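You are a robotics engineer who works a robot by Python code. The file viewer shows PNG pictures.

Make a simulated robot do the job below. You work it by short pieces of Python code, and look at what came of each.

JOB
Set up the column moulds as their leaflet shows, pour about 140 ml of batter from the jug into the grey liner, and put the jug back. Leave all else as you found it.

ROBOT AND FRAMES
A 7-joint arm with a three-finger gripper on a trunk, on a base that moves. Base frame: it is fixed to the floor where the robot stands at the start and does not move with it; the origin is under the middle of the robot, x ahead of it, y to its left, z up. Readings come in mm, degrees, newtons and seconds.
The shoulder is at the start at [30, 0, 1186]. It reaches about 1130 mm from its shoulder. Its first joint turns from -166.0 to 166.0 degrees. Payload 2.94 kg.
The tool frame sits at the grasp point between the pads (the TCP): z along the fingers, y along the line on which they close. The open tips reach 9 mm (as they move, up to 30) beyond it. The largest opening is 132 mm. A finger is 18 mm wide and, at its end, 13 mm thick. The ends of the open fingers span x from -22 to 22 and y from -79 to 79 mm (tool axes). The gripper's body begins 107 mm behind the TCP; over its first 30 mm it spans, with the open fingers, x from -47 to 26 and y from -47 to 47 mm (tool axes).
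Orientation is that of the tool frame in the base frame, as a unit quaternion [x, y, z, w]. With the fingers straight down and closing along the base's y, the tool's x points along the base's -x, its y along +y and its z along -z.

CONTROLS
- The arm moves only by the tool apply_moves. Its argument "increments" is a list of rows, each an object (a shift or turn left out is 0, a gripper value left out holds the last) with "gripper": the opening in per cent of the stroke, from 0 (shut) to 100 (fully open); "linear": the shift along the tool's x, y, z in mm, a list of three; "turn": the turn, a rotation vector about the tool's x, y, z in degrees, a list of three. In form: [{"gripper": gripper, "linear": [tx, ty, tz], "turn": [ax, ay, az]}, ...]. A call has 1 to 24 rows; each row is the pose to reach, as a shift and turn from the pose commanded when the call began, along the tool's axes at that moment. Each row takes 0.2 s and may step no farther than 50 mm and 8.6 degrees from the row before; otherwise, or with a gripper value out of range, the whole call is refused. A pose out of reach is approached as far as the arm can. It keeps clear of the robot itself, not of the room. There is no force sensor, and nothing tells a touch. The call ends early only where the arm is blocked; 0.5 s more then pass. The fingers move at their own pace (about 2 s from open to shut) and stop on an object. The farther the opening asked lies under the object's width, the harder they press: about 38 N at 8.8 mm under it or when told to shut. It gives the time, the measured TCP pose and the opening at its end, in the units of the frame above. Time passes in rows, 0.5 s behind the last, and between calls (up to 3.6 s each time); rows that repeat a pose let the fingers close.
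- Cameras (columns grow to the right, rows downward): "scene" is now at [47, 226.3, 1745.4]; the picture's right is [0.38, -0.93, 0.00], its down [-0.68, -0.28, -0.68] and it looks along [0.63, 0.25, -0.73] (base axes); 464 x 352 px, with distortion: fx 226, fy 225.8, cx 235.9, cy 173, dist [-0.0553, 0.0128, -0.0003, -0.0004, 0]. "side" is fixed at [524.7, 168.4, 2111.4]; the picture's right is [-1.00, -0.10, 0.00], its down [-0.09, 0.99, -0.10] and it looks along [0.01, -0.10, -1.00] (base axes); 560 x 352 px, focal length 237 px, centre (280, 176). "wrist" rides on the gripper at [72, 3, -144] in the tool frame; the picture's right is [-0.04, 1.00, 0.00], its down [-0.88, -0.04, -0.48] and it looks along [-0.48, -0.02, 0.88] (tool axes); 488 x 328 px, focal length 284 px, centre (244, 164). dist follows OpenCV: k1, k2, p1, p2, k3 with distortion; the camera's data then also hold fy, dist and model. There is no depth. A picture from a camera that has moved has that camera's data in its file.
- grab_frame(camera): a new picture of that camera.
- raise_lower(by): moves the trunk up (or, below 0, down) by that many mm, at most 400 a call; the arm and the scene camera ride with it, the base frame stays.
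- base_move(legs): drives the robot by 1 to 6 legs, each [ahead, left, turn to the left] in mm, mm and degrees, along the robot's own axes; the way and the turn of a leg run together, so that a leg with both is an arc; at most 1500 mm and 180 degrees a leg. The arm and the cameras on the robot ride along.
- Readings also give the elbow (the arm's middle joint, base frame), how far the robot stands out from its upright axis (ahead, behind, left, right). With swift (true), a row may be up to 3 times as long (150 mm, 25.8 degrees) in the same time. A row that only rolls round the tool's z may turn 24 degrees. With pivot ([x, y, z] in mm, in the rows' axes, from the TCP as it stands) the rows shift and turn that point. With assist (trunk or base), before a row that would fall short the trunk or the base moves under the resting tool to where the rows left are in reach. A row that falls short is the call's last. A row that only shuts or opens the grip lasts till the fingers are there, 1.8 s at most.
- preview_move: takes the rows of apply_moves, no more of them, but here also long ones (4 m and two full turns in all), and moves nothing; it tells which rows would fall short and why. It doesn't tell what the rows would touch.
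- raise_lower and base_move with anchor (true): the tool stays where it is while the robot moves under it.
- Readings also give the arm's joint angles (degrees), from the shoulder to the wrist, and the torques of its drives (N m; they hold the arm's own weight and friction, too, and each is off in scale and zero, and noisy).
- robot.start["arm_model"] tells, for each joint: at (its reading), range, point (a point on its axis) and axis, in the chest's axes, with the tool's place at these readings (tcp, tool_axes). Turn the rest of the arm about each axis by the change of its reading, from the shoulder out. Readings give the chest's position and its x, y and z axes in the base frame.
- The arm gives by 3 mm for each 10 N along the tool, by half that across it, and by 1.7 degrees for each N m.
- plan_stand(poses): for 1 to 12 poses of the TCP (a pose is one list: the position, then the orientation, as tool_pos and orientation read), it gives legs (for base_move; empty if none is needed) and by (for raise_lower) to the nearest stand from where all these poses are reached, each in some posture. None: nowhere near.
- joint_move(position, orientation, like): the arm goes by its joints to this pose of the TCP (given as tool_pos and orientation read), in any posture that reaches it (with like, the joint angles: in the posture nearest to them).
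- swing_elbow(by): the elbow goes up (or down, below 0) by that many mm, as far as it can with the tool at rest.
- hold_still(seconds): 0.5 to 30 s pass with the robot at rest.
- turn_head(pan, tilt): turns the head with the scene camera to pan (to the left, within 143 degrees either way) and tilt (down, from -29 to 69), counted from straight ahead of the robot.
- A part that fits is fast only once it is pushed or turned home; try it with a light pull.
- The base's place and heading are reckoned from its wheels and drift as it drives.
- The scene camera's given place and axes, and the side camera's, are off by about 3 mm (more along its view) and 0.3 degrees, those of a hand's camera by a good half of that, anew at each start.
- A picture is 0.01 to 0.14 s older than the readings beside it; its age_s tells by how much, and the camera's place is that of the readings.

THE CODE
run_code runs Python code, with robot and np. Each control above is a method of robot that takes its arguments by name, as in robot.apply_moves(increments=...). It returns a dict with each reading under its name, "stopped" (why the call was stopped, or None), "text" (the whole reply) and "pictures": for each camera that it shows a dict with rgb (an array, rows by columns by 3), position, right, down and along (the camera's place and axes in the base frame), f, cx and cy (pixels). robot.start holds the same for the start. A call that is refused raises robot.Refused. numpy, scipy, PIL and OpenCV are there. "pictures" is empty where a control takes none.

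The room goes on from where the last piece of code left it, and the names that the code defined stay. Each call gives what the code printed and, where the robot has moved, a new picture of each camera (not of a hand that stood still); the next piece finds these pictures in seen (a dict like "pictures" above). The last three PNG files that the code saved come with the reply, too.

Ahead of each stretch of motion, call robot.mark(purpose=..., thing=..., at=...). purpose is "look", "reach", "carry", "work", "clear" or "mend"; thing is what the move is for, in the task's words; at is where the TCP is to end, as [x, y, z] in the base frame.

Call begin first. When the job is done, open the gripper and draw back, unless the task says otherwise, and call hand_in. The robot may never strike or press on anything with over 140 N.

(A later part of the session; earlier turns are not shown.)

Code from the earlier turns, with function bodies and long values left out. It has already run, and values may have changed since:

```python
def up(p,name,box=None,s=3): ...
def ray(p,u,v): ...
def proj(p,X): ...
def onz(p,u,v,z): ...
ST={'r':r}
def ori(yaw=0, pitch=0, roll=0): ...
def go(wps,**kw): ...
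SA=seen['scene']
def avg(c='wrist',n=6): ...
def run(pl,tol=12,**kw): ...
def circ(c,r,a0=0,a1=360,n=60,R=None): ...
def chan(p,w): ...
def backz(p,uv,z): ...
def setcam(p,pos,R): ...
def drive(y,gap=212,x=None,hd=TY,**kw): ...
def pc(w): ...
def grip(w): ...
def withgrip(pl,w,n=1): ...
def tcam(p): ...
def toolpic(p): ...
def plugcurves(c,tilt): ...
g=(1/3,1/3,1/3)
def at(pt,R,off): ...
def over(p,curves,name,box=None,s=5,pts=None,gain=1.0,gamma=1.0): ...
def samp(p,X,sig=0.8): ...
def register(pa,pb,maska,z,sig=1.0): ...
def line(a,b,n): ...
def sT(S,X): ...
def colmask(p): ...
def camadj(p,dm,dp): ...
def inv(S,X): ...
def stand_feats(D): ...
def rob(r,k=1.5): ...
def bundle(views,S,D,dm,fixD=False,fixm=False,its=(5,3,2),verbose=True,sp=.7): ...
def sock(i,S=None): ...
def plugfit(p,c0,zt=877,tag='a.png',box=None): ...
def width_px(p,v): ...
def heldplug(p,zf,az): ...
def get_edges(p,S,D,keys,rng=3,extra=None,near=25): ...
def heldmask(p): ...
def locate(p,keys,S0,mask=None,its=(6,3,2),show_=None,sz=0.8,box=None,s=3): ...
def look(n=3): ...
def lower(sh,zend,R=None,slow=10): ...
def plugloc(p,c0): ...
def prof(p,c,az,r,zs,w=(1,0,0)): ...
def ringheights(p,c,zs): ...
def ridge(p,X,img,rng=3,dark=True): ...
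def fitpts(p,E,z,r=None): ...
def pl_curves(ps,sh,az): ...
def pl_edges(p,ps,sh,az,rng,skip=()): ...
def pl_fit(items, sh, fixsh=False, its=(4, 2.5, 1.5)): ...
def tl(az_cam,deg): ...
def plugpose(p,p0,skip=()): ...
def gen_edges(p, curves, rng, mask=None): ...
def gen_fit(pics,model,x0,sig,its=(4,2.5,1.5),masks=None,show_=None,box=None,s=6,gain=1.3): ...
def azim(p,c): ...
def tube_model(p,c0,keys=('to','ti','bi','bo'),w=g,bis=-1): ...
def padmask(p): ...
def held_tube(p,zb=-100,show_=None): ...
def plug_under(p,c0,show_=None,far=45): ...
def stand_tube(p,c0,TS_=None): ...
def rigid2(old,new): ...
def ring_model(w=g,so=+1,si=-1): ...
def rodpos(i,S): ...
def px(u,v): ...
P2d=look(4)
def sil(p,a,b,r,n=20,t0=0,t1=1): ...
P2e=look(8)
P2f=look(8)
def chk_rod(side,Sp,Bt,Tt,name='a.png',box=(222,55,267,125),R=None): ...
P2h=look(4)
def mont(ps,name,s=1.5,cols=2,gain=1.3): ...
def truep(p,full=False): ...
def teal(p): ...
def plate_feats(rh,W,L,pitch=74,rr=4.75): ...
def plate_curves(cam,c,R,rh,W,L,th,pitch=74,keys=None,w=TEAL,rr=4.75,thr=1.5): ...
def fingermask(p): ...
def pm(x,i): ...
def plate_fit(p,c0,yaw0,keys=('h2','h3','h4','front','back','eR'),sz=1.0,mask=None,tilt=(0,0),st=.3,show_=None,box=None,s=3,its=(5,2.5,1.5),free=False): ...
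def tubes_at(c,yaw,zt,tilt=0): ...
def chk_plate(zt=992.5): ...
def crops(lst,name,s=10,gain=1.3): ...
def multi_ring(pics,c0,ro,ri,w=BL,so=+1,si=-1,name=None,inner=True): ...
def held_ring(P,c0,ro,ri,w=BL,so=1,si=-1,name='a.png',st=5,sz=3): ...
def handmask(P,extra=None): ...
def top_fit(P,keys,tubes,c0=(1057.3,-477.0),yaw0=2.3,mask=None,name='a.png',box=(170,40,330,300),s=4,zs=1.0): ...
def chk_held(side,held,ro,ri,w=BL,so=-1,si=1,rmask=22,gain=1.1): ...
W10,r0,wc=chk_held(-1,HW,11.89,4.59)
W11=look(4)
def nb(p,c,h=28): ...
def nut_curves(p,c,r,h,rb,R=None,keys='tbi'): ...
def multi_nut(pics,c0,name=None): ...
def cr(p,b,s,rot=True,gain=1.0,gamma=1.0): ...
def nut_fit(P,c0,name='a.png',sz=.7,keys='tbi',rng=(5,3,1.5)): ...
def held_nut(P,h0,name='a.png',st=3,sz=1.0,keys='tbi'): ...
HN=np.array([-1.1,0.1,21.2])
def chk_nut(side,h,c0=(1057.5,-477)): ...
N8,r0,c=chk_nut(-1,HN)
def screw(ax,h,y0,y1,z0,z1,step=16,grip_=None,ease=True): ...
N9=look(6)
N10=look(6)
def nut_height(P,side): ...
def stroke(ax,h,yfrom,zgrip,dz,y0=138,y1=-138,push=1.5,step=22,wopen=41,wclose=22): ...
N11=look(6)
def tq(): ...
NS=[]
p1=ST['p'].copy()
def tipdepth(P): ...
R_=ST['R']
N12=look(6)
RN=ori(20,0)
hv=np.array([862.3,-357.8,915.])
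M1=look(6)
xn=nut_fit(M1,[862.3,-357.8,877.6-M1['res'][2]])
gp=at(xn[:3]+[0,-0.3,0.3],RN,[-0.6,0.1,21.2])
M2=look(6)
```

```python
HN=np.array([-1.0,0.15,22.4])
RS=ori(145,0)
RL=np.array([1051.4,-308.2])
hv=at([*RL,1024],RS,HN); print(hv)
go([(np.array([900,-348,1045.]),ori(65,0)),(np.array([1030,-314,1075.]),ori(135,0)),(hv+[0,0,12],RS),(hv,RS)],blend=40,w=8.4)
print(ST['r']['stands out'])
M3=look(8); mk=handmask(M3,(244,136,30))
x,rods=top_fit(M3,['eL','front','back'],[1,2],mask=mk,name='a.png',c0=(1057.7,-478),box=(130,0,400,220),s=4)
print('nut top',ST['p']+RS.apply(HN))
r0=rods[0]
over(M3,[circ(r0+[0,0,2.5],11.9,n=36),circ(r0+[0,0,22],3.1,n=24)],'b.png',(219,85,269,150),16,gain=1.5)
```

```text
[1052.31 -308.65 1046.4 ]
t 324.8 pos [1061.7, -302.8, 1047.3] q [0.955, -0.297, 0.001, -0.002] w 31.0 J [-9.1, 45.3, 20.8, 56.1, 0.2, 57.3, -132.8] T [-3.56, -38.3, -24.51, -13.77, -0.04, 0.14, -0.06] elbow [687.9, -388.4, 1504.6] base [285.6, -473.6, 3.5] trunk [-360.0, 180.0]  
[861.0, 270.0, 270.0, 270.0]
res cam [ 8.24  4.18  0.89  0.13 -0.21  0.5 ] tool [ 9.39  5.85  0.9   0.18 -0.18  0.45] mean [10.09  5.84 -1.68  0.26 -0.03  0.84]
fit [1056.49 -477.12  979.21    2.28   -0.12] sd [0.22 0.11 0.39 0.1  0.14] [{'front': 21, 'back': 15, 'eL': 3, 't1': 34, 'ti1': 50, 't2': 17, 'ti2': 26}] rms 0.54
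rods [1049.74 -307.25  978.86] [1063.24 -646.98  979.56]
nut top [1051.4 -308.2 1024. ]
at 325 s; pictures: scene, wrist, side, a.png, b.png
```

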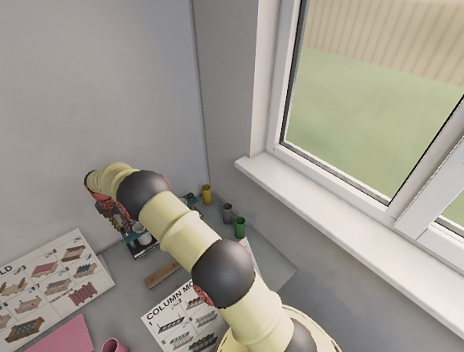

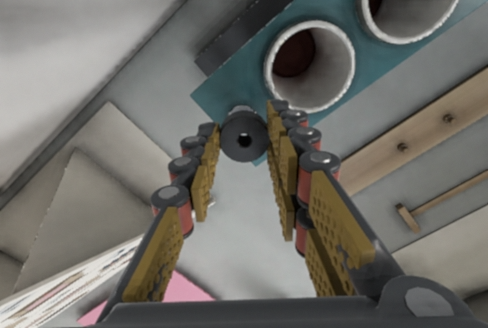

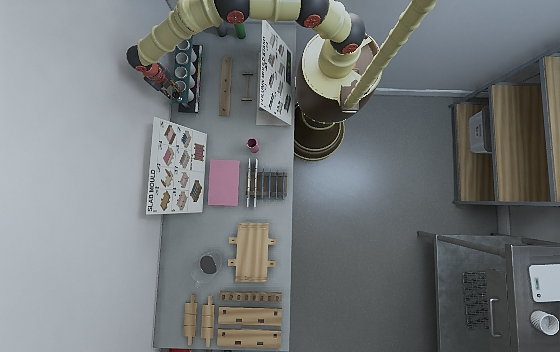

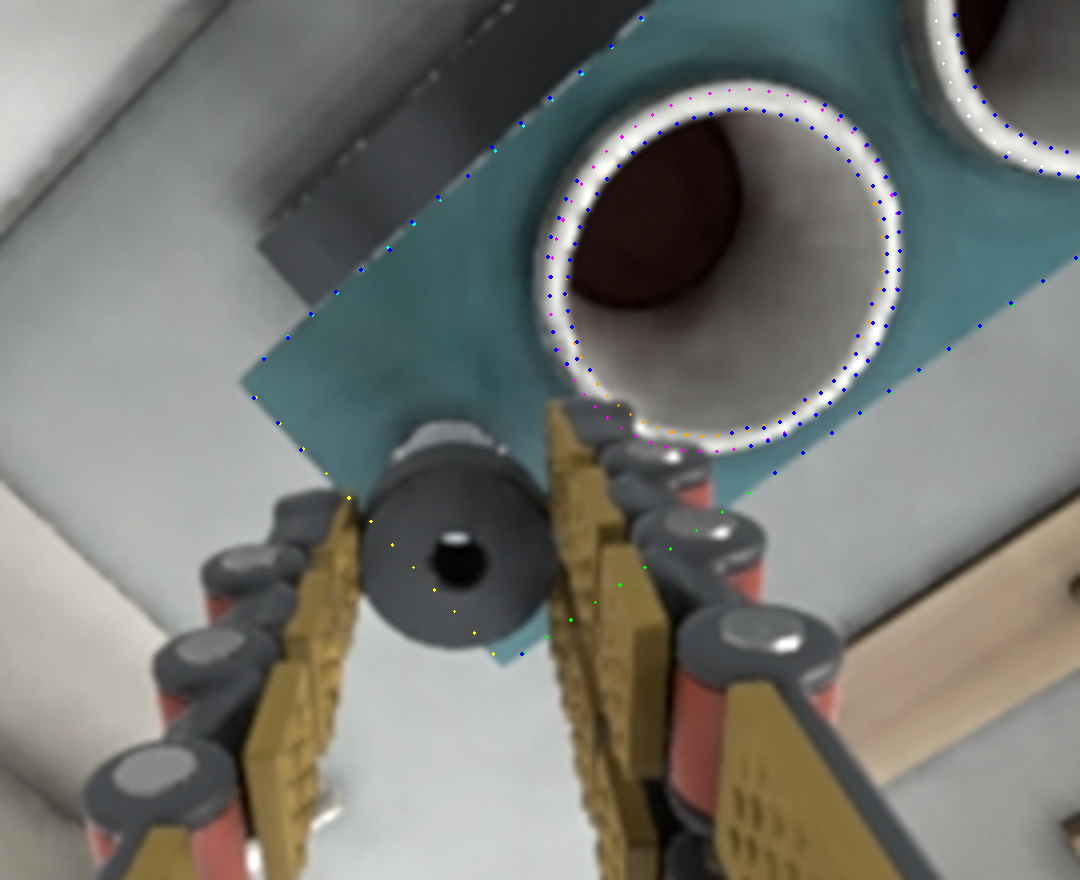

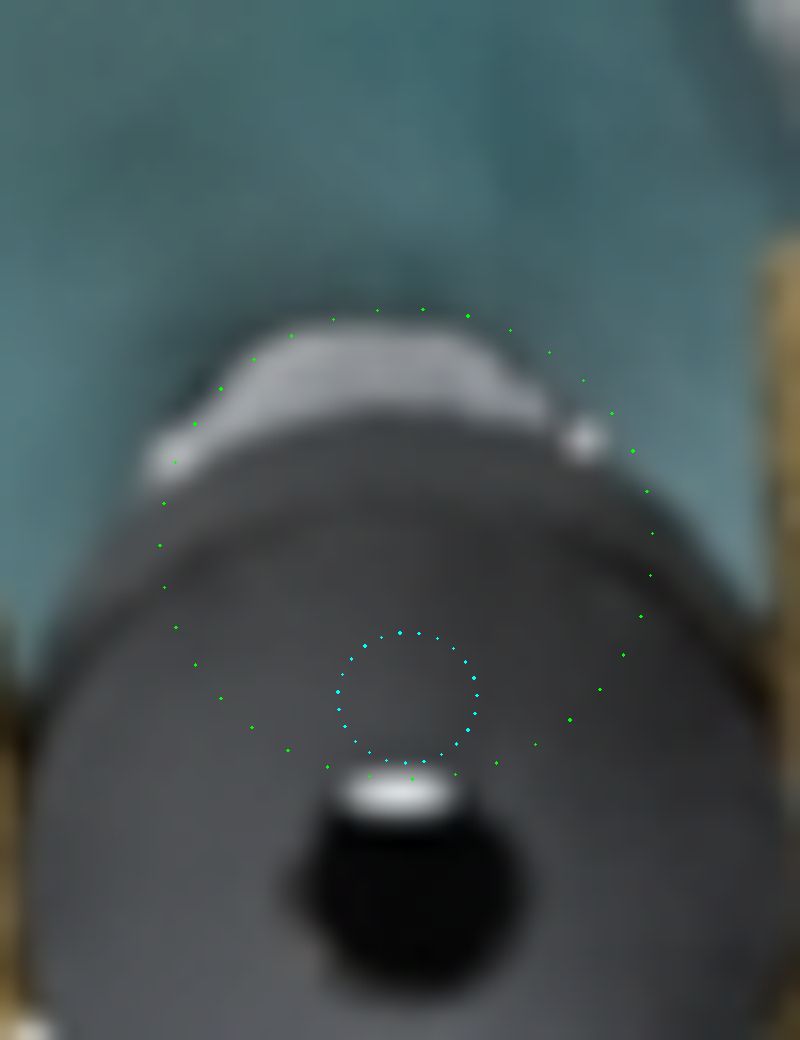

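```python
robot.mark(purpose='work',thing='left thumb nut',at=[1050.,-306.5,1023.])
p1=ST['p']+[-1.3,1.7,0]
run([(np.r_[p1[:2],z],RS,None) for z in (1046,1044.5,1042,1039,1035.5,1032,1029.5)])
M4=look(8); mk=handmask(M4,(244,136,30))
x,rods=top_fit(M4,['eL','front','back'],[1,2],mask=mk,name=None,c0=(1057.7,-478))
c=ST['p']+RS.apply(HN); print('nut top',c,c[2]-rods[0][2])
cr(M4,(195,88,295,188),8,False,1.6).save('b.png')
```

```text
t 326.6 pos [1058.9, -299.5, 1029.8] q [0.955, -0.297, 0.002, -0.002] w 31.0 J [-9.3, 46.1, 21.4, 56.1, 0.2, 55.8, -132.4] T [-4.29, -37.81, -24.21, -12.57, 0.13, 0.92, 0.02] elbow [691.9, -388.5, 1499.5] base [285.6, -473.6, 3.5] trunk [-360.0, 180.0]  
res cam [ 9.23  6.09  1.13  0.17 -0.2   0.49] tool [ 7.89  7.45  0.3   0.15 -0.29  0.45] mean [ 9.7   5.91 -1.39  0.26 -0.02  0.84]
fit [1056.86 -477.71  979.33    2.22   -0.09] sd [0.21 0.09 0.35 0.1  0.13] [{'front': 20, 'back': 14, 'eL': 4, 't1': 31, 'ti1': 47, 't2': 18, 'ti2': 21}] rms 0.49
rods [1050.27 -307.84  979.06] [1063.44 -647.58  979.59]
nut top [1050.1 -306.5 1007.1] 28.04317490367714
at 327 s; pictures: scene, wrist, side, b.png
```

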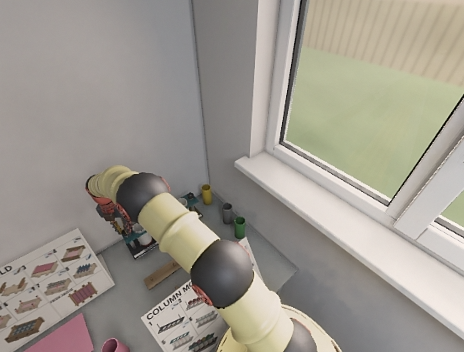

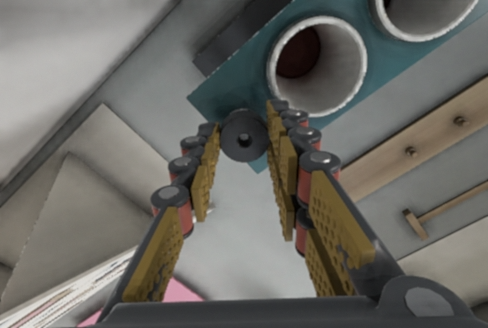

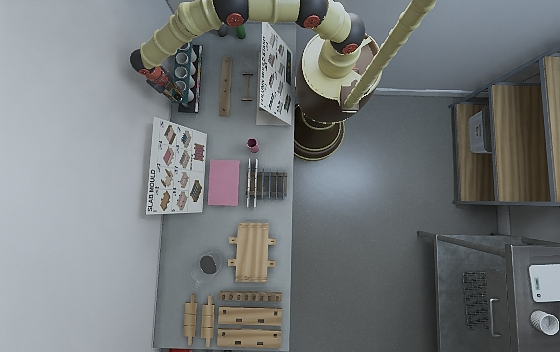

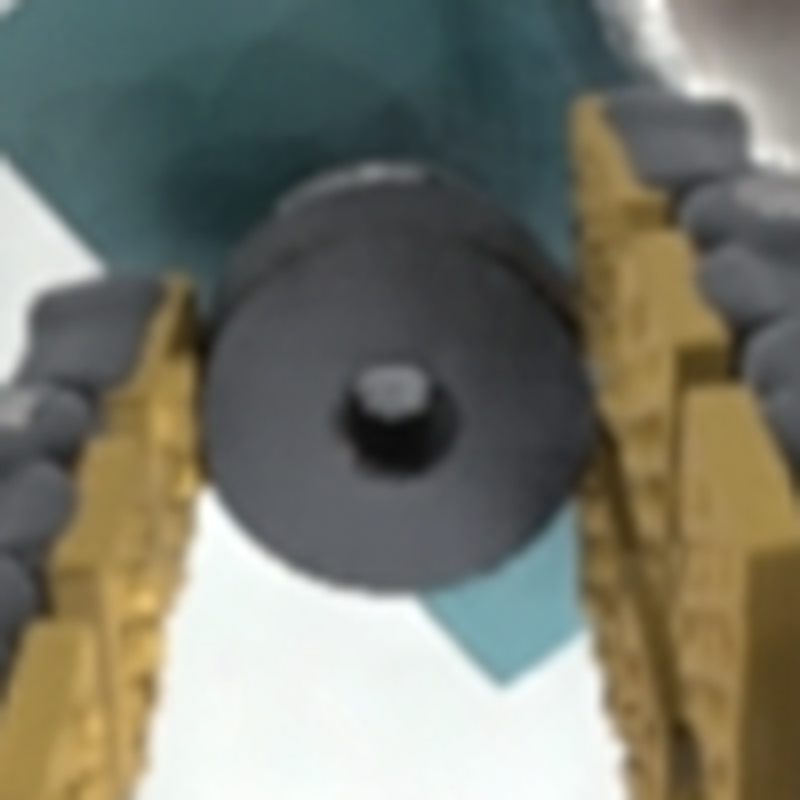

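```python
AXL=np.array([1050.4,-306.9])
run(screw(AXL,HN,145,-146,1028,1026.8,step=20)); print(tq())
MS=[look(6)]; print(tipdepth(MS[-1]), ST['r']['stands out'])
zg=1029.0
for k in range(3):
    stroke(AXL,HN,-146,zg,1.1,y0=146,y1=-146,push=0.8,wclose=23); t=tq(); print('torque, lag, dz',t)
    P=look(6); MS.append(P); x=nut_height(P,1); print('TCP over tube rim',ST['p'][2]-x[2],tipdepth(P))
    if abs(t[0])>0.22 or ST['p'][2]-x[2]<30.5: break
    zg-=1.1
crops([(p,(214,108,274,168)) for p in MS],'a.png',s=8,gain=1.6)
```

```text
t 330.2 pos [1059.4, -299.0, 1027.1] q [0.954, 0.3, 0.001, 0.0] w 31.0 J [-9.4, 46.6, 20.9, 56.2, -0.1, 55.8, 158.3] T [-4.51, -36.91, -23.17, -10.86, 0.28, 0.6, -0.07] elbow [692.2, -385.1, 1498.7] base [285.6, -473.5, 3.5] trunk [-360.0, 180.0]  
(-0.07, np.float64(0.09), np.float64(0.3))
res cam [ 8.91  6.61  1.06 -0.05 -0.17  0.82] tool [ 8.25  7.22  0.3   0.03 -0.11  0.91] mean [ 9.19  5.97 -1.05  0.21 -0.01  0.8 ]
[ 1.76  0.38  5.46 -0.08] [869.0, 270.0, 270.0, 270.0]
t 335.3 pos [1059.3, -300.6, 1028.7] q [0.959, -0.285, -0.002, -0.003] w 31.0 J [-9.1, 46.5, 20.9, 56.3, 0.5, 55.8, -134.2] T [-0.32, -38.79, -24.89, -12.72, -0.56, 0.96, -0.12] elbow [690.3, -389.6, 1501.0] base [285.6, -473.5, 3.5] trunk [-360.0, 180.0]  
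t 338.9 pos [1059.5, -299.4, 1026.6] q [0.955, 0.297, 0.001, 0.001] w 31.0 J [-9.4, 46.6, 20.7, 56.5, 0.0, 55.6, 158.7] T [-4.07, -36.56, -22.99, -11.83, 0.58, 1.07, 0.0] elbow [693.7, -384.4, 1498.2] base [285.6, -473.6, 3.5] trunk [-360.0, 180.0]  
torque, lag, dz (0.0, np.float64(-0.27), np.float64(-0.5))
res cam [ 9.26  7.07 -0.3   0.09 -0.23  0.51] tool [ 8.35  6.82 -0.5  -0.08 -0.14  0.55] mean [ 8.82  5.95 -0.86  0.16 -0.04  0.73]
fit [1052.72 -366.37  991.66   29.7    26.8 ] sd [0.53 1.85 3.19 0.02 0.02] [{'o': 8, 'i': 5}] rms 0.24
TCP over tube rim 35.43991932539427 [ 1.54  0.28  4.42 -0.07]
t 344.1 pos [1059.3, -299.1, 1025.5] q [0.958, -0.285, 0.0, -0.001] w 31.0 J [-9.3, 46.7, 20.7, 56.4, 0.3, 55.8, -133.8] T [-1.69, -38.68, -25.06, -13.87, -0.28, 0.32, 0.04] elbow [693.3, -386.4, 1498.1] base [285.6, -473.6, 3.5] trunk [-360.0, 180.0]  
t 347.6 pos [1058.3, -300.5, 1025.6] q [0.955, 0.296, 0.001, 0.0] w 31.0 J [-9.4, 46.7, 20.6, 56.8, 0.0, 55.3, 158.7] T [-4.44, -39.05, -24.92, -13.3, 0.8, 0.09, -0.08] elbow [690.9, -387.9, 1495.5] base [285.5, -473.6, 3.5] trunk [-360.0, 180.0]  
torque, lag, dz (-0.08, np.float64(-0.38), np.float64(-0.4))
res cam [ 7.69  6.18  0.33  0.08 -0.21  0.47] tool [ 7.15  5.72 -0.4   0.03 -0.11  0.44] mean [ 8.27  5.89 -0.22  0.13 -0.07  0.65]
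fit [1054.26 -366.3   990.1    29.7    26.8 ] sd [0.56 1.99 3.32 0.02 0.02] [{'o': 9, 'i': 5}] rms 0.6
TCP over tube rim 35.90285600382083 [0.8  0.2  3.3  0.06]
t 353.1 pos [1059.9, -299.5, 1027.0] q [0.959, -0.284, 0.001, -0.003] w 31.0 J [-9.2, 46.7, 20.7, 56.6, 0.4, 55.3, -134.2] T [-2.06, -38.34, -25.49, -13.34, -0.33, 0.41, -0.01] elbow [693.4, -388.2, 1498.1] base [285.6, -473.5, 3.5] trunk [-360.0, 180.0]  
t 356.5 pos [1058.2, -300.2, 1024.2] q [0.954, 0.3, -0.001, 0.001] w 31.0 J [-9.4, 47.0, 20.4, 56.6, 0.0, 55.6, 158.3] T [-4.41, -39.04, -24.65, -12.13, 0.26, 0.64, 0.08] elbow [694.4, -385.5, 1495.8] base [285.6, -473.6, 3.5] trunk [-360.0, 180.0]  
torque, lag, dz (0.08, np.float64(0.09), np.float64(-0.7))
res cam [ 8.61  5.68 -0.29 -0.02 -0.01  0.82] tool [ 7.05  6.02 -0.7  -0.14  0.08  0.91] mean [ 7.93  5.84 -0.16  0.07 -0.09  0.65]
fit [1053.04 -365.62  992.19   29.7    26.8 ] sd [0.58 1.97 3.27 0.02 0.02] [{'o': 9, 'i': 5}] rms 0.7
TCP over tube rim 32.70502190118191 [1.63 0.17 2.02 0.04]
at 356 s; pictures: scene, wrist, side, a.png
```

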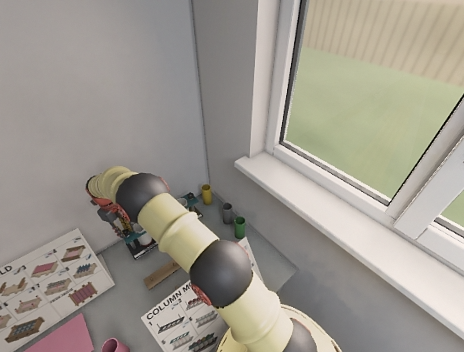

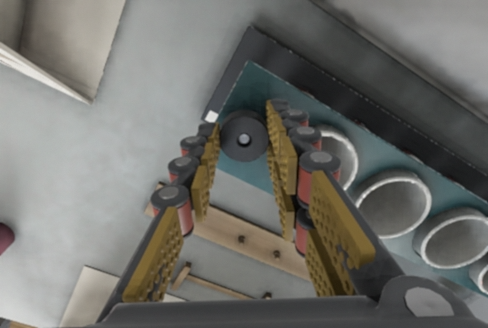

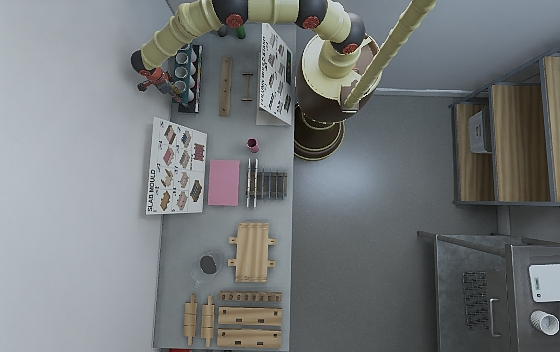

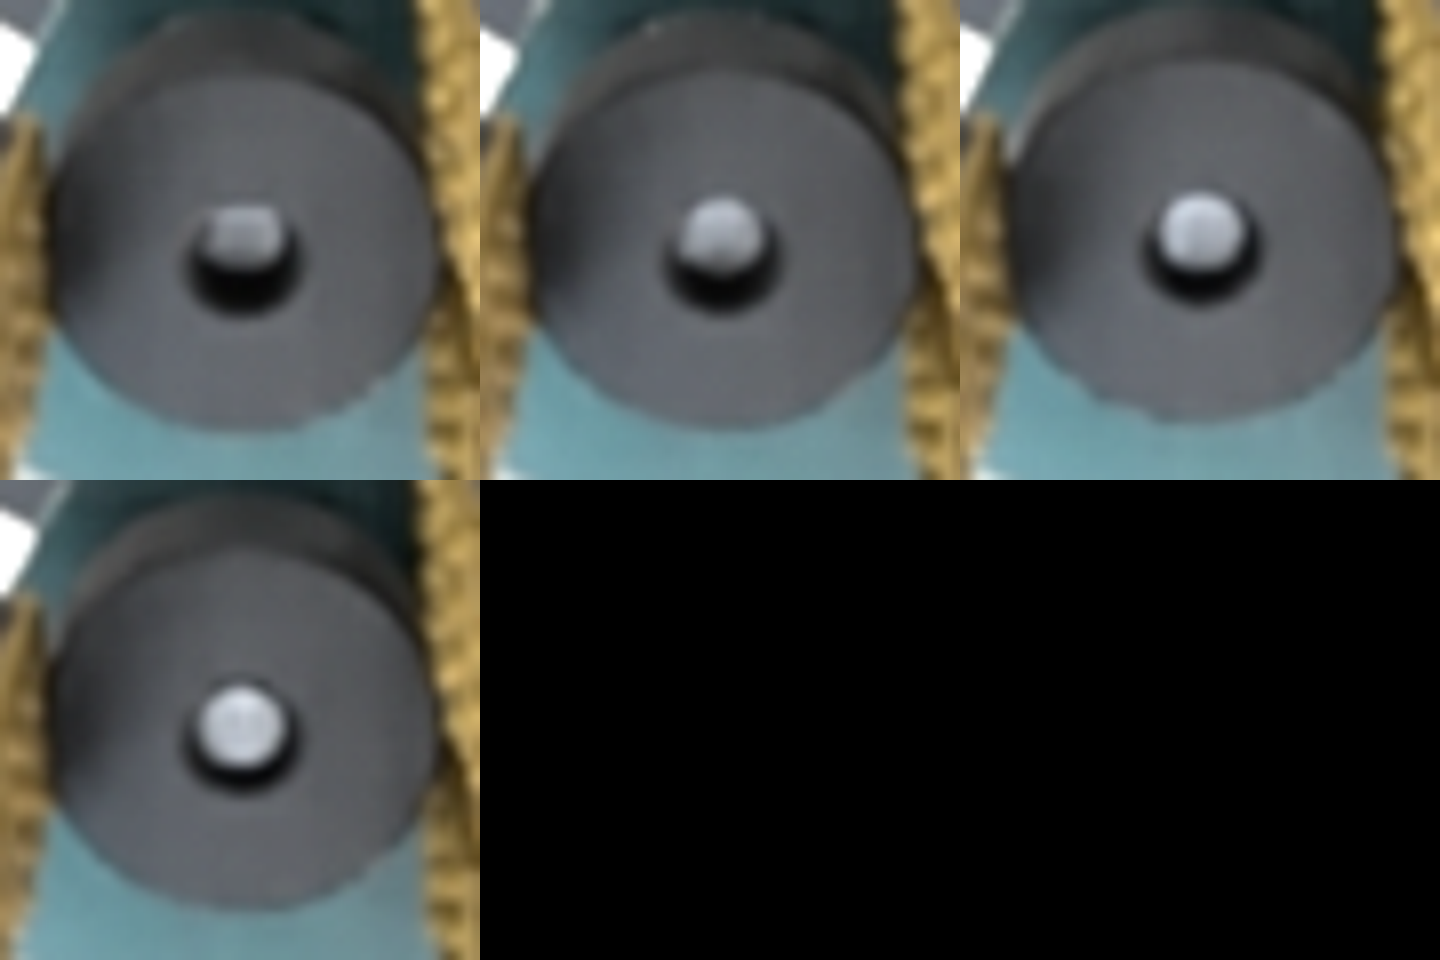

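```python
stroke(AXL,HN,-146,1025.6,1.1,y0=146,y1=-146,push=0.6,wclose=21); t=tq(); print('torque, lag, dz',t)
P=look(6); MS.append(P); print(tipdepth(P))
crops([(p,(214,108,274,168)) for p in MS[-2:]+NS[-1:]],'a.png',s=8,gain=1.6)
```

```text
t 361.8 pos [1058.3, -300.4, 1024.1] q [0.958, -0.286, -0.002, -0.002] w 31.0 J [-9.2, 46.9, 20.5, 56.5, 0.5, 55.7, -134.1] T [-1.31, -39.14, -24.51, -12.41, -0.53, 0.91, -0.01] elbow [693.8, -387.1, 1497.4] base [285.6, -473.5, 3.5] trunk [-360.0, 180.0]  
t 365.2 pos [1059.5, -299.6, 1024.5] q [0.953, 0.304, 0.001, 0.0] w 31.0 J [-9.3, 46.8, 20.5, 56.9, 0.0, 55.2, 157.8] T [-3.46, -37.7, -24.77, -12.2, 0.66, 1.09, 0.33] elbow [694.5, -387.5, 1495.4] base [285.5, -473.5, 3.5] trunk [-360.0, 180.0]  
torque, lag, dz (0.33, np.float64(0.56), np.float64(0.6))
res cam [ 8.14  6.44 -1.69  0.04 -0.25  1.3 ] tool [ 8.35  6.62  0.6   0.03 -0.11  1.38] mean [ 8.07  6.05 -0.08  0.04 -0.11  0.73]
[ 1.42  0.36  1.19 -0.05]
at 365 s; pictures: scene, wrist, side, a.png
```

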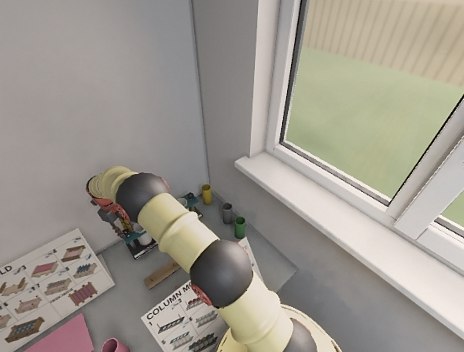

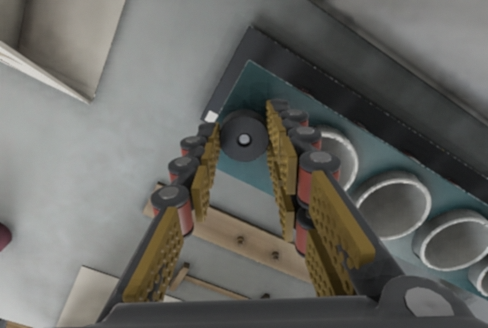

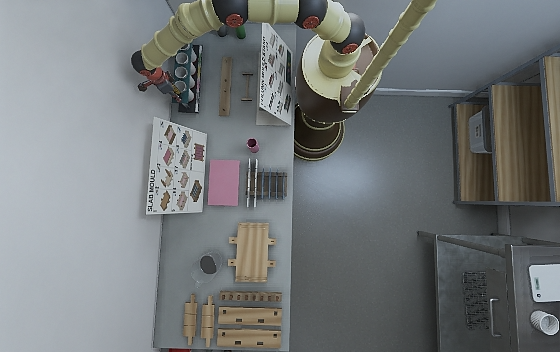

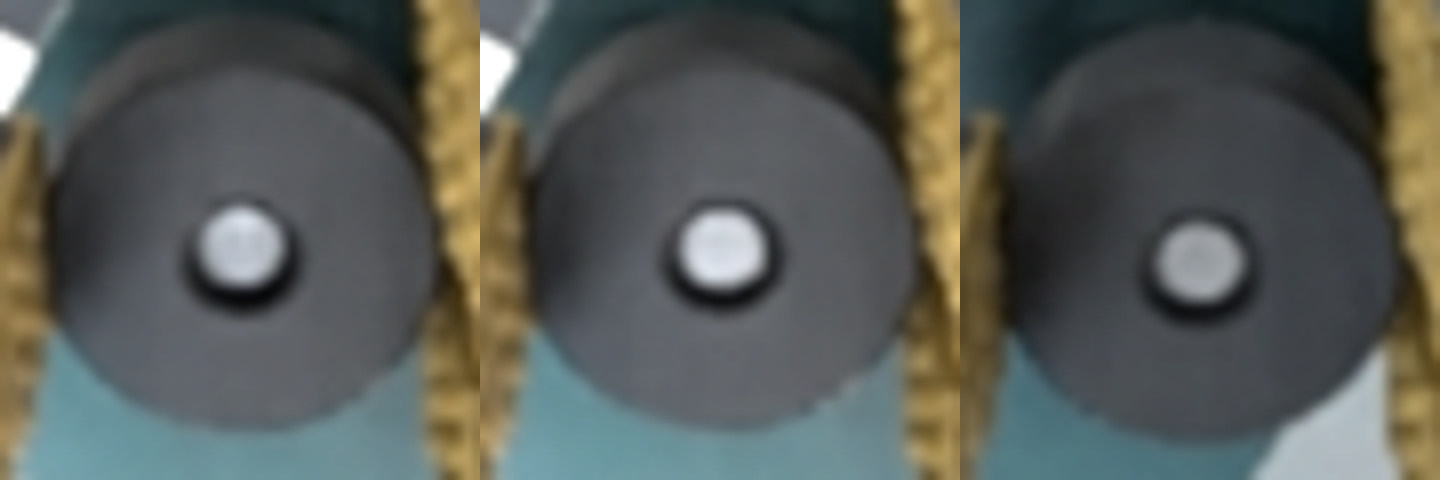

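```python
p1=ST['p'].copy()
run([(p1+[0,0,3.5],ST['R'],None)]); print(tq())
mont([W10,P2e,P2f,N11,N9,P2d],'a.png',gain=1.5)
SD=avg('side',6); SN=avg('scene',6)
up(SD,'b.png',(160,0,310,170),6); up(SN,'c.png',(80,160,290,352),5)
```

```text
t 365.6 pos [1059.5, -299.6, 1024.5] q [0.953, 0.303, 0.001, 0.0] w 31.0 J [-9.3, 46.7, 20.6, 57.0, 0.0, 55.2, 158.0] T [-3.38, -41.96, -26.75, -13.53, 0.58, 1.17, 0.38] elbow [690.5, -385.8, 1498.0] base [285.6, -473.6, 3.5] trunk [-360.0, 180.0]  
(0.38, np.float64(0.46), np.float64(-2.9))
at 366 s; pictures: scene, wrist, side, a.png, b.png, c.png
```

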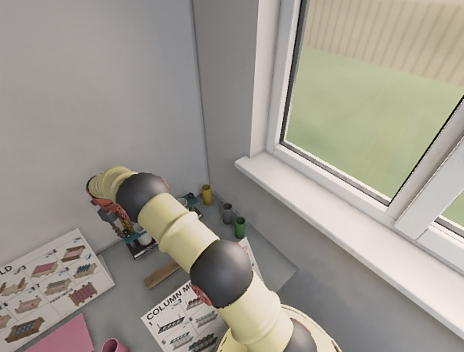

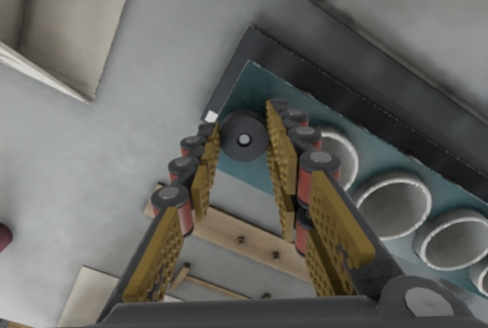

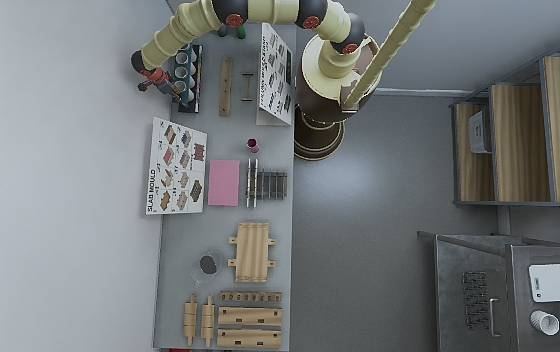

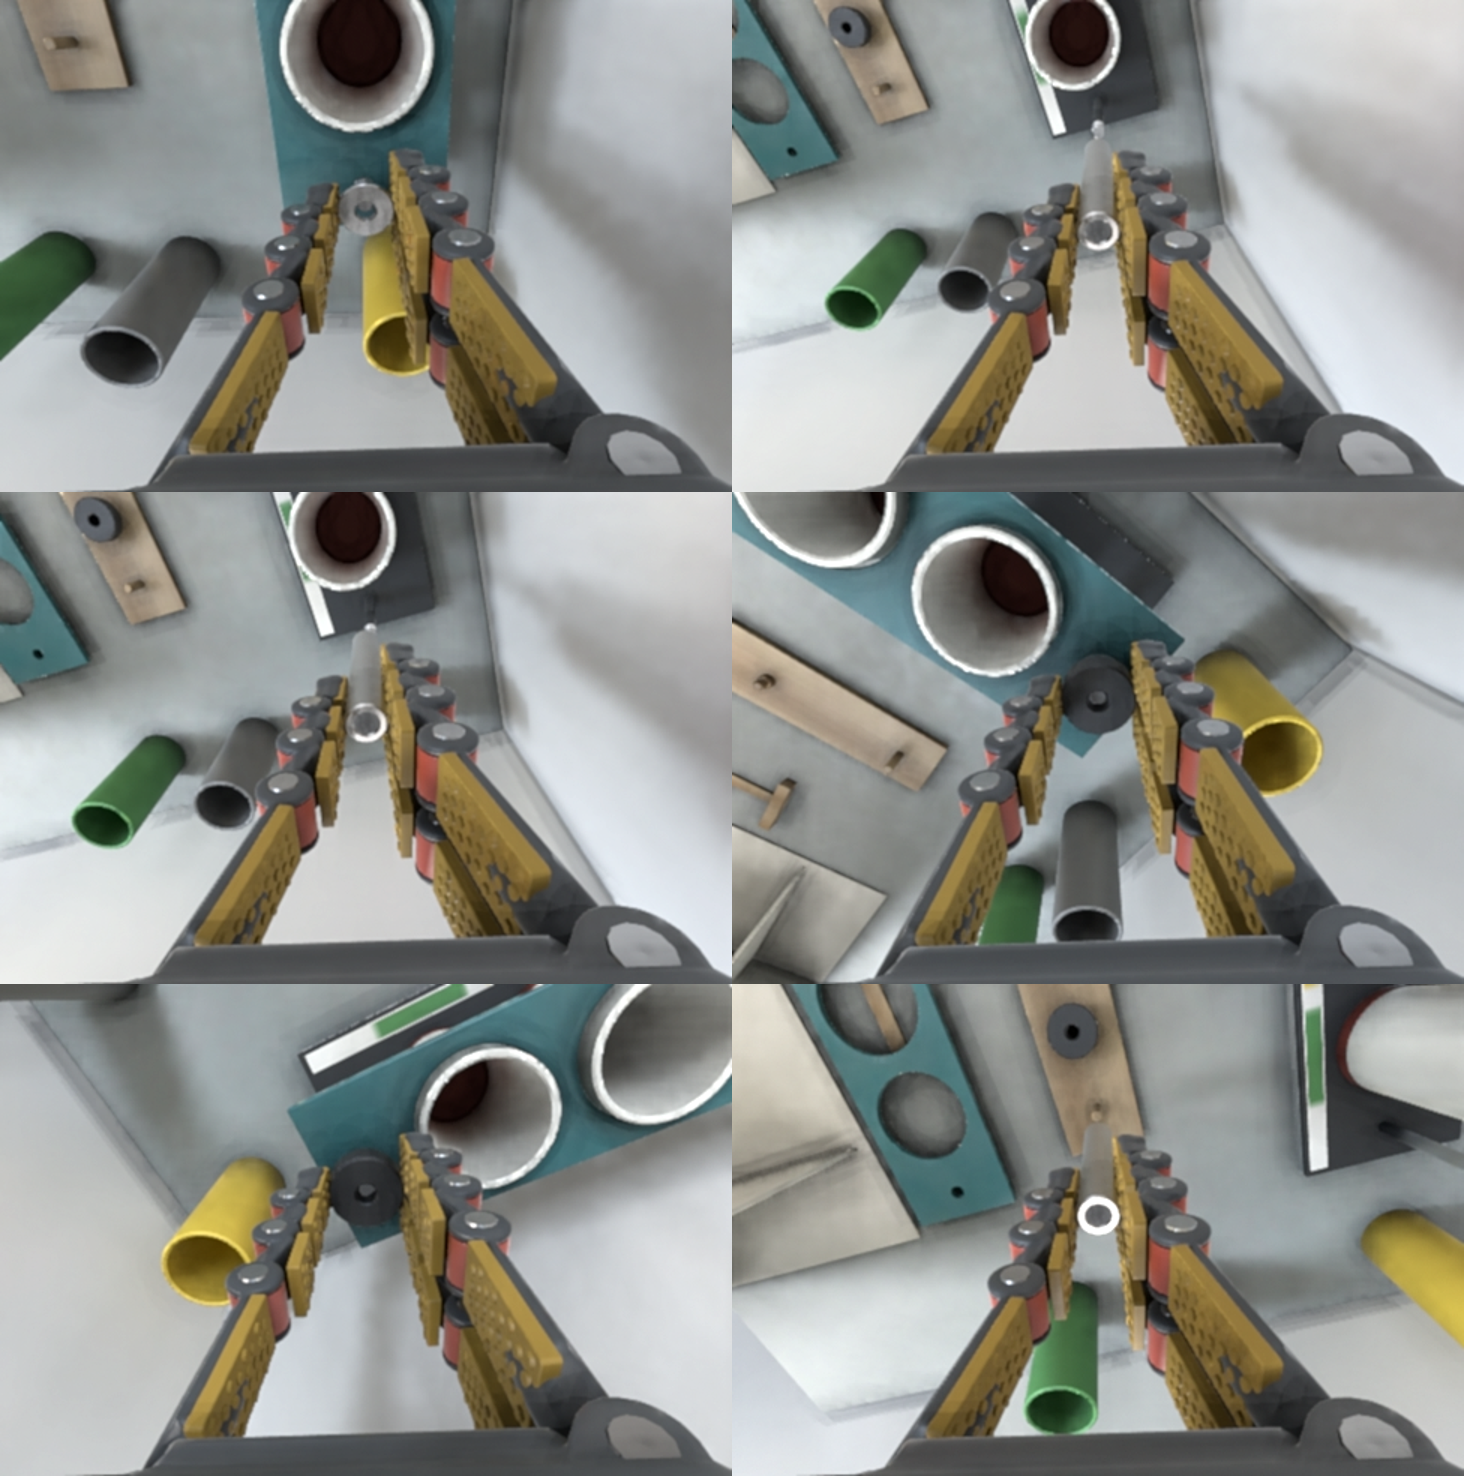

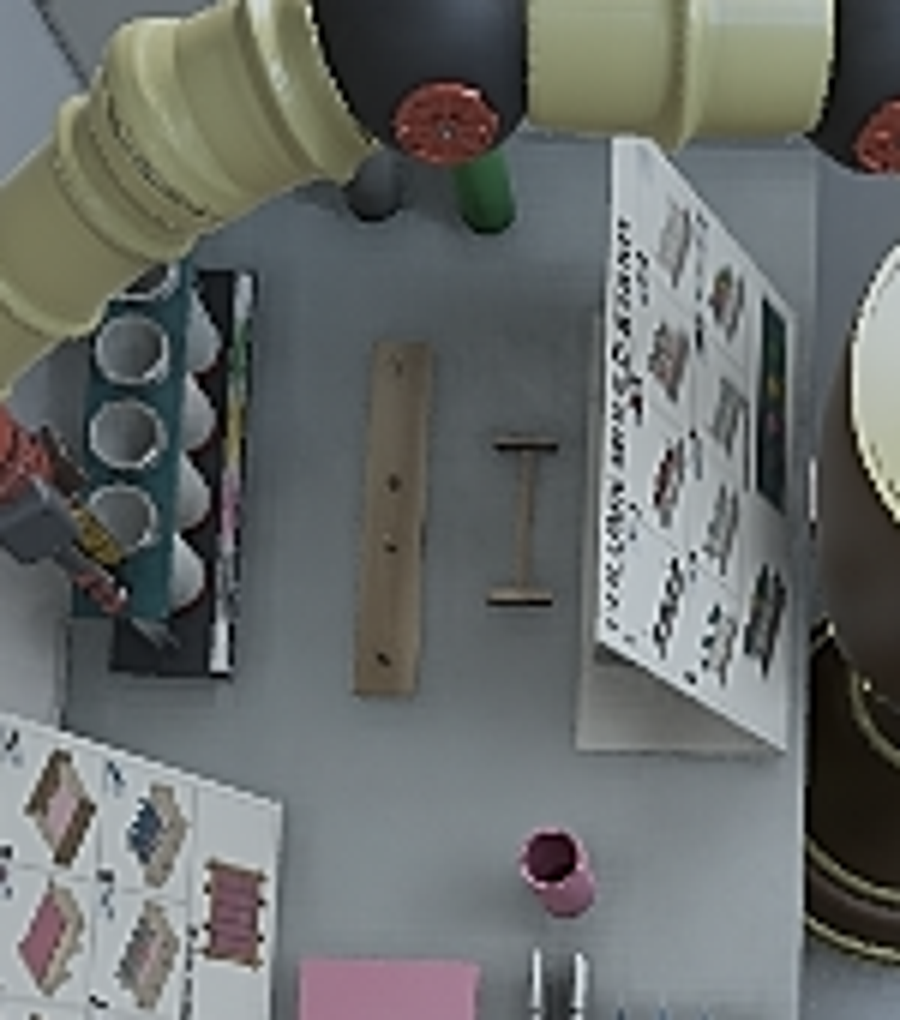

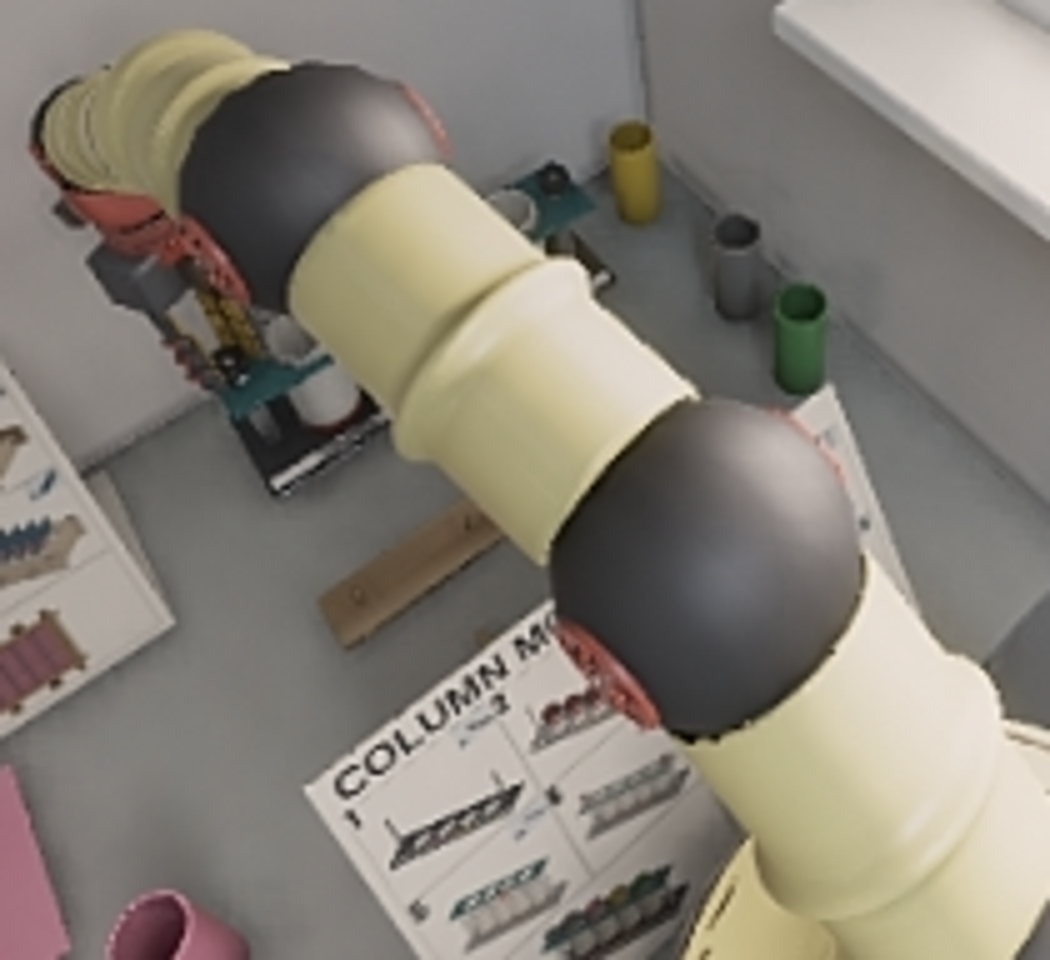

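```python
def liner_curves(p,c,ztop,ro,ri,rb,w,zb=848,keys='oisb',sg=0):
    top=np.r_[c[:2],ztop]; bot=np.r_[c[:2],zb]; az=azim(p,top); d={}
    if 'o' in keys: d['o']=(circ(top,ro,az+90,az+270,30),w,sg,2)
    if 'i' in keys: d['i']=(circ(top,ri,az-70,az+70,20),g,-1,2)
    if 's' in keys:
        t=np.linspace(.1,.9,12)[:,None]; A_=sil(p,top,bot,ro,2); B2=sil(p,top,bot,rb,2)
        for j in (0,1): d['s%d'%j]=(A_[j][0]*(1-t)+B2[j][1]*t,w,0,2)
    if 'b' in keys: d['b']=(circ(bot,rb,az-70,az+70,20),w,0,2)
    return d
def multi_liner(pics,c0,w,name):
    def m(x,i):
        off=np.zeros(3) if i==0 else x[6+3*(i-1):6+3*i]
        return liner_curves(pics[i],x[:2]+off[:2],x[2]+off[2],*x[3:6],w,zb=848+off[2])
    uv=proj(pics[-1],np.array([[*c0,920]]))[0].astype(int)
    return gen_fit(pics,m,[*c0,970,25.5,23.5,25]+[0]*(3*len(pics)-3),[10,10,10,3,3,3]+[.8]*(3*len(pics)-3),its=(8,5,3,1.5),masks=[handmask(p) for p in pics],show_=name,box=(uv[0]-70,uv[1]-70,uv[0]+70,uv[1]+70),s=6)
GRN=(-0.5,1.0,-0.5); YEL=(0.5,0.5,-1.0)
for P,uv in ((P2e,(81,204)),(P2d,(220,284)),(P2f,(69,221))): print(onz(truep(P),*uv,970))
for P,uv in ((P2e,(155,192)),(W10,(81,237)),(N11,(237,288))): print(onz(truep(P),*uv,970))
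for P,uv in ((N9,(139,190)),(N11,(365,175))): print(onz(truep(P),*uv,970))
```

```text
[ 816.5  -753.79  970.  ]
[ 819.44 -753.79  970.  ]
[ 817.64 -753.65  970.  ]
[ 925.02 -757.58  970.  ]
[ 924.47 -758.29  970.  ]
[ 929.15 -755.    970.  ]
[1101.87 -746.04  970.  ]
[1104.99 -746.9   970.  ]
at 366 s; pictures: none, as the robot has not moved
```

```python
Lg=multi_liner([truep(p) for p in (P2d,P2e,P2f,P2h)],[818,-753.7],GRN,'a.png')
Lk=multi_liner([truep(p) for p in (N11,W11,P2e,W10)],[925.5,-757.5],g,'b.png')
Ly=multi_liner([truep(p) for p in (N9,NS[-1],N11)],[1103,-746.5],YEL,'c.png')
```

```text
fit [ 817.48 -756.4   969.87   25.49   22.32   23.91   -2.18   -0.11    1.71   -1.93    0.22    0.92   -0.72   -0.18    0.32] sd [0.25 0.45 0.41 0.15 0.22 0.28 0.49 0.42 0.56 0.5  0.42 0.53 0.51 0.43 0.5 ] [{'o': 8, 'i': 20, 's0': 12, 's1': 2, 'b': 8}, {'o': 30, 'i': 20, 's0': 12, 's1': 12, 'b': 19}, {'o': 30, 'i': 20, 's0': 12, 's1': 12, 'b': 18}, {'o': 30, 'i': 20, 's0': 12, 's1': 12, 'b': 18}] rms 0.29
fit [ 922.22 -760.43  968.59   25.49   21.95   26.01    0.83   -1.08    0.16    0.91   -0.88   -0.18    1.27   -1.16    0.13] sd [0.33 0.29 0.38 0.17 0.26 0.26 0.36 0.41 0.49 0.42 0.4  0.67 0.36 0.41 0.51] [{'o': 1, 'i': 20, 's0': 12, 's1': 12, 'b': 20}, {'o': 21, 'i': 20, 's0': 11, 's1': 12, 'b': 20}, {'o': 12, 'i': 20, 's1': 10, 'b': 14}, {'o': 23, 'i': 20, 's0': 11, 's1': 11, 'b': 20}] rms 0.33
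Traceback (most recent call last):
  File "code156", line 16, in multi_liner
    return gen_fit(pics,m,[*c0,970,25.5,23.5,25]+[0]*(3*len(pics)-3),[10,10,10,3,3,3]+[.8]*(3*len(pics)-3),its=(8,5,3,1.5),masks=[handmask(p) for p in pics],show_=name,box=(uv[0]-70,uv[1]-70,uv[0]+70,uv[1]+70),s=6)
  File "code60", line 27, in gen_fit
    so=least_squares(f,x,x_scale=np.minimum(sig,1)); x=so.x
  File "code60", line 25, in f
    C=model(x,i); X=np.array([C[k][0][j] for k,j,_,_ in E[i]]); o.append(rob(np.sum((proj(p,X)-U[i])*N[i],1)/.7,rng/2))
                                                                                     ~~~~^^^^^
  File "code3", line 12, in proj
    X=np.atleast_2d(np.array(X,float))-np.array(p['position'])
      ~~~~~~~~~~~~~~~~~~~~~~~~~~~~~~~~^~~~~~~~~~~~~~~~~~~~~~~~
ValueError: operands could not be broadcast together with shapes (1,0) (3,)
at 366 s; pictures: a.png, b.png
```

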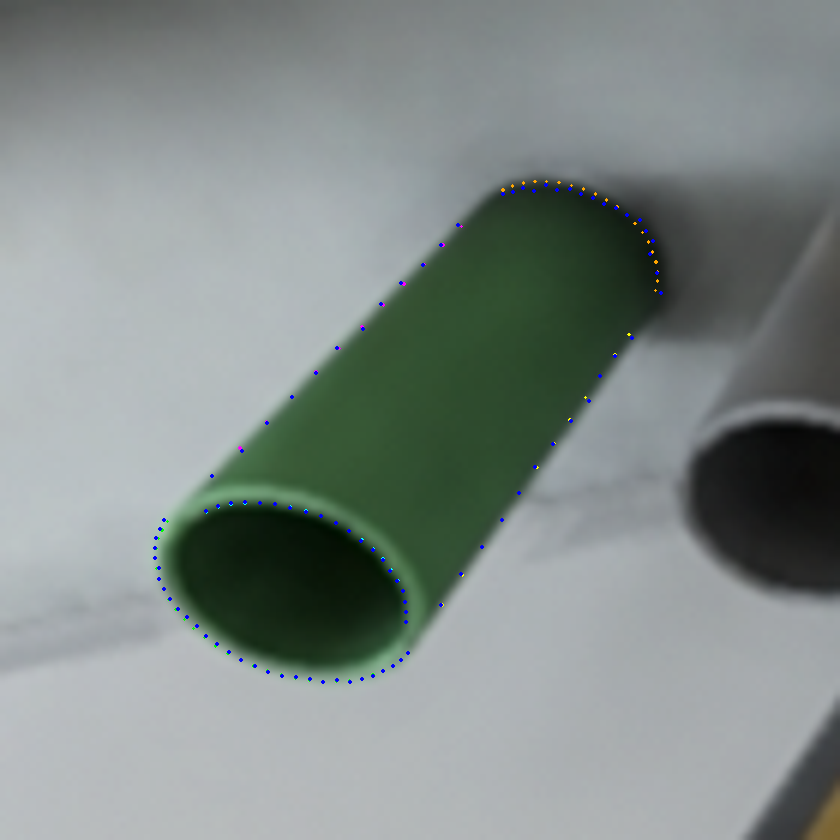

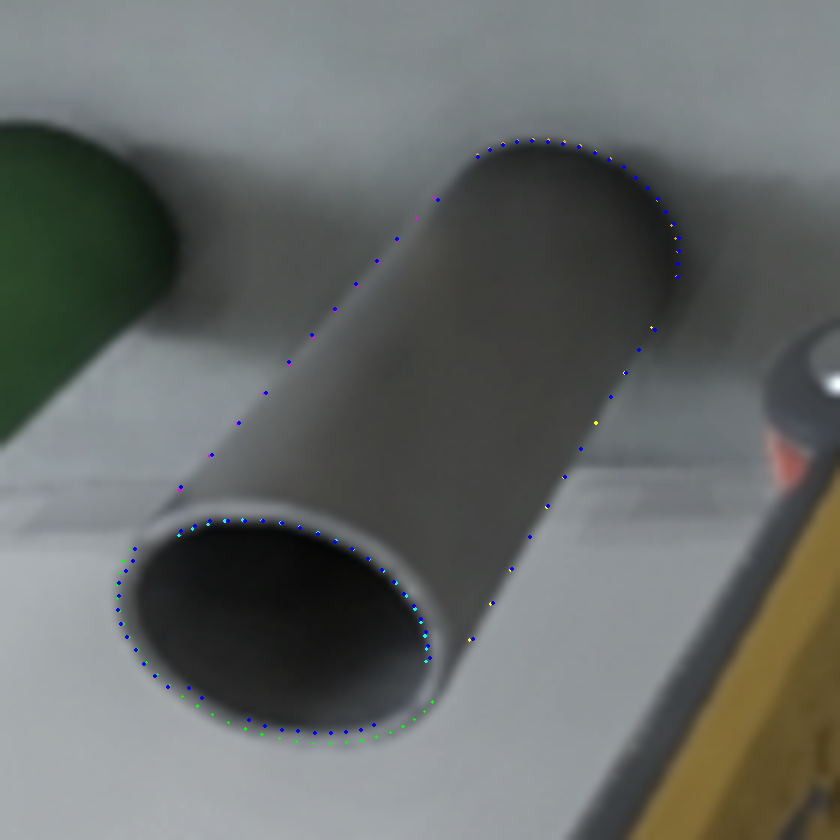

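```python
Pt=truep(N11)
for u,v in ((414,105),(380,137),(310,195),(340,40),(380,78)): print('junction',onz(Pt,u,v,849))
Pt=truep(W10)
for u,v in ((10,212),(140,210),(30,222)): print('junction',onz(Pt,u,v,849))
up(SN,'a.png',(190,120,330,260),7)
```

```text
junction [1185.51 -806.41  849.  ]
junction [1135.19 -809.3   849.  ]
junction [1019.8 -806.7  849. ]
junction [1175.71 -687.32  849.  ]
junction [1178.85 -751.11  849.  ]
junction [ 744.8  -825.29  849.  ]
junction [ 931.34 -819.38  849.  ]
junction [ 767.1  -843.27  849.  ]
at 366 s; pictures: a.png
```

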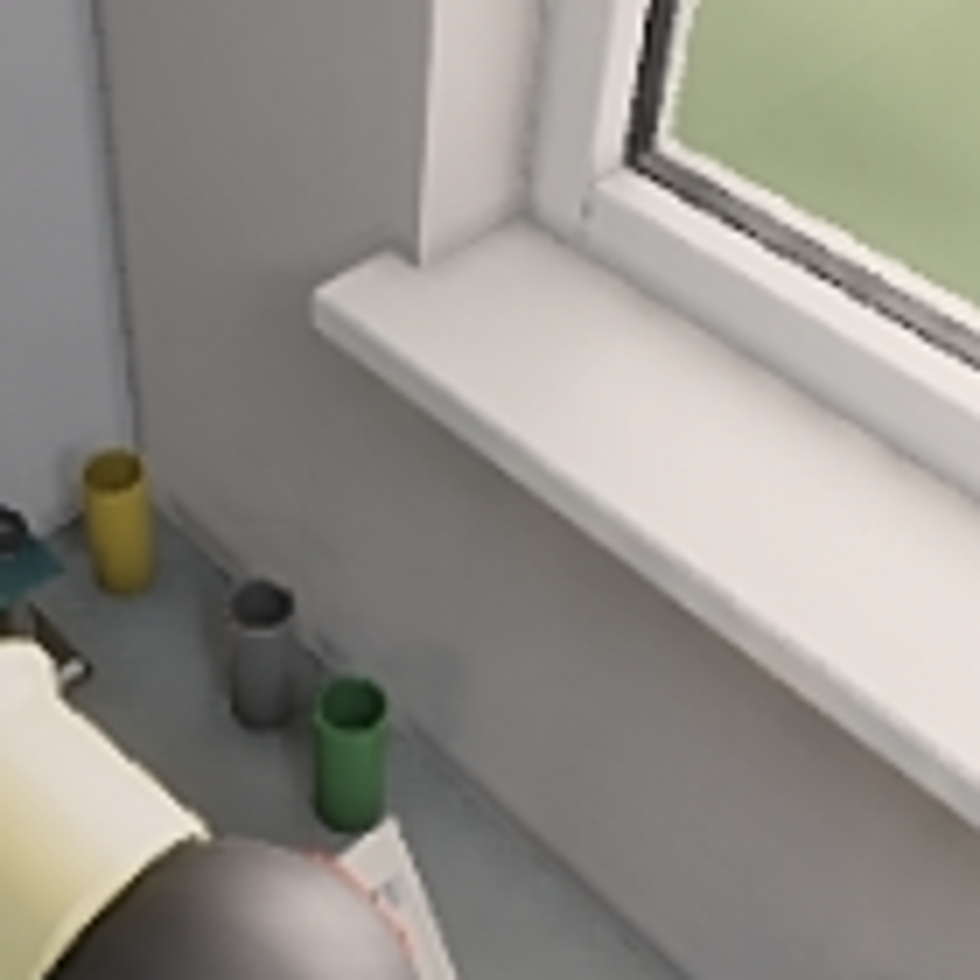

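```python
Z=lambda u,v:(190+u/7,120+v/7)
print(SN['position'])
# check of the scene camera against the liners
for uv,t in (((352,703),(816.3,-756.4)),((263,603),(923,-761)),((113,470),(1102,-749))): print(onz(SN,*Z(*uv),969),t)
def onplane(p,u,v,p0,n):
    d=ray(p,u,v); d=d[1] if isinstance(d,tuple) else d; o=np.array(p['position']); return o+d*((np.array(p0)-o)@n/(d@n))
th=np.radians(3.0); nx=np.array([np.cos(th),np.sin(th),0]); ny=np.array([-np.sin(th),np.cos(th),0])
for gap in (0,15,30):
    print('corner',gap,[onplane(SN,*Z(*uv),[1182+gap,-750,0],nx) for uv in ((97,10),(133,400))])
for wy in (-845,-860,-880):
    a=onplane(SN,*Z(387,253),[920,wy,0],ny); b=onz(SN,*Z(315,293),a[2]); c=onz(SN,*Z(975,790),a[2]); print(wy,a,b,c)
# triangulate the sill corner with the first station's pictures
up(SA,'a.png',(220,50,340,170),7); up(SD,'b.png',(280,40,480,170),5)
```

```text
[ 325.9 -334.8 1862.4]
[ 817.04 -754.2   969.  ] (816.3, -756.4)
[ 924.85 -758.46  969.  ] (923, -761)
[1104.57 -745.09  969.  ] (1102, -749)
corner 0 [array([1185.49, -816.55, 1313.61]), array([1185.37, -814.27,  944.44])]
corner 15 [array([1200.94, -825.21, 1303.75]), array([1200.82, -822.89,  927.93])]
corner 30 [array([1216.4 , -833.87, 1293.88]), array([1216.27, -831.51,  911.43])]
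-845 [ 905.32 -845.77 1260.11] [ 901.8  -786.68 1260.11] [ 449.27 -805.76 1260.11]
-860 [ 921.37 -859.93 1243.42] [ 917.76 -799.21 1243.42] [ 452.68 -818.81 1243.42]
-880 [ 942.78 -878.81 1221.17] [ 939.03 -815.9  1221.17] [ 457.24 -836.21 1221.17]
at 366 s; pictures: a.png, b.png
```

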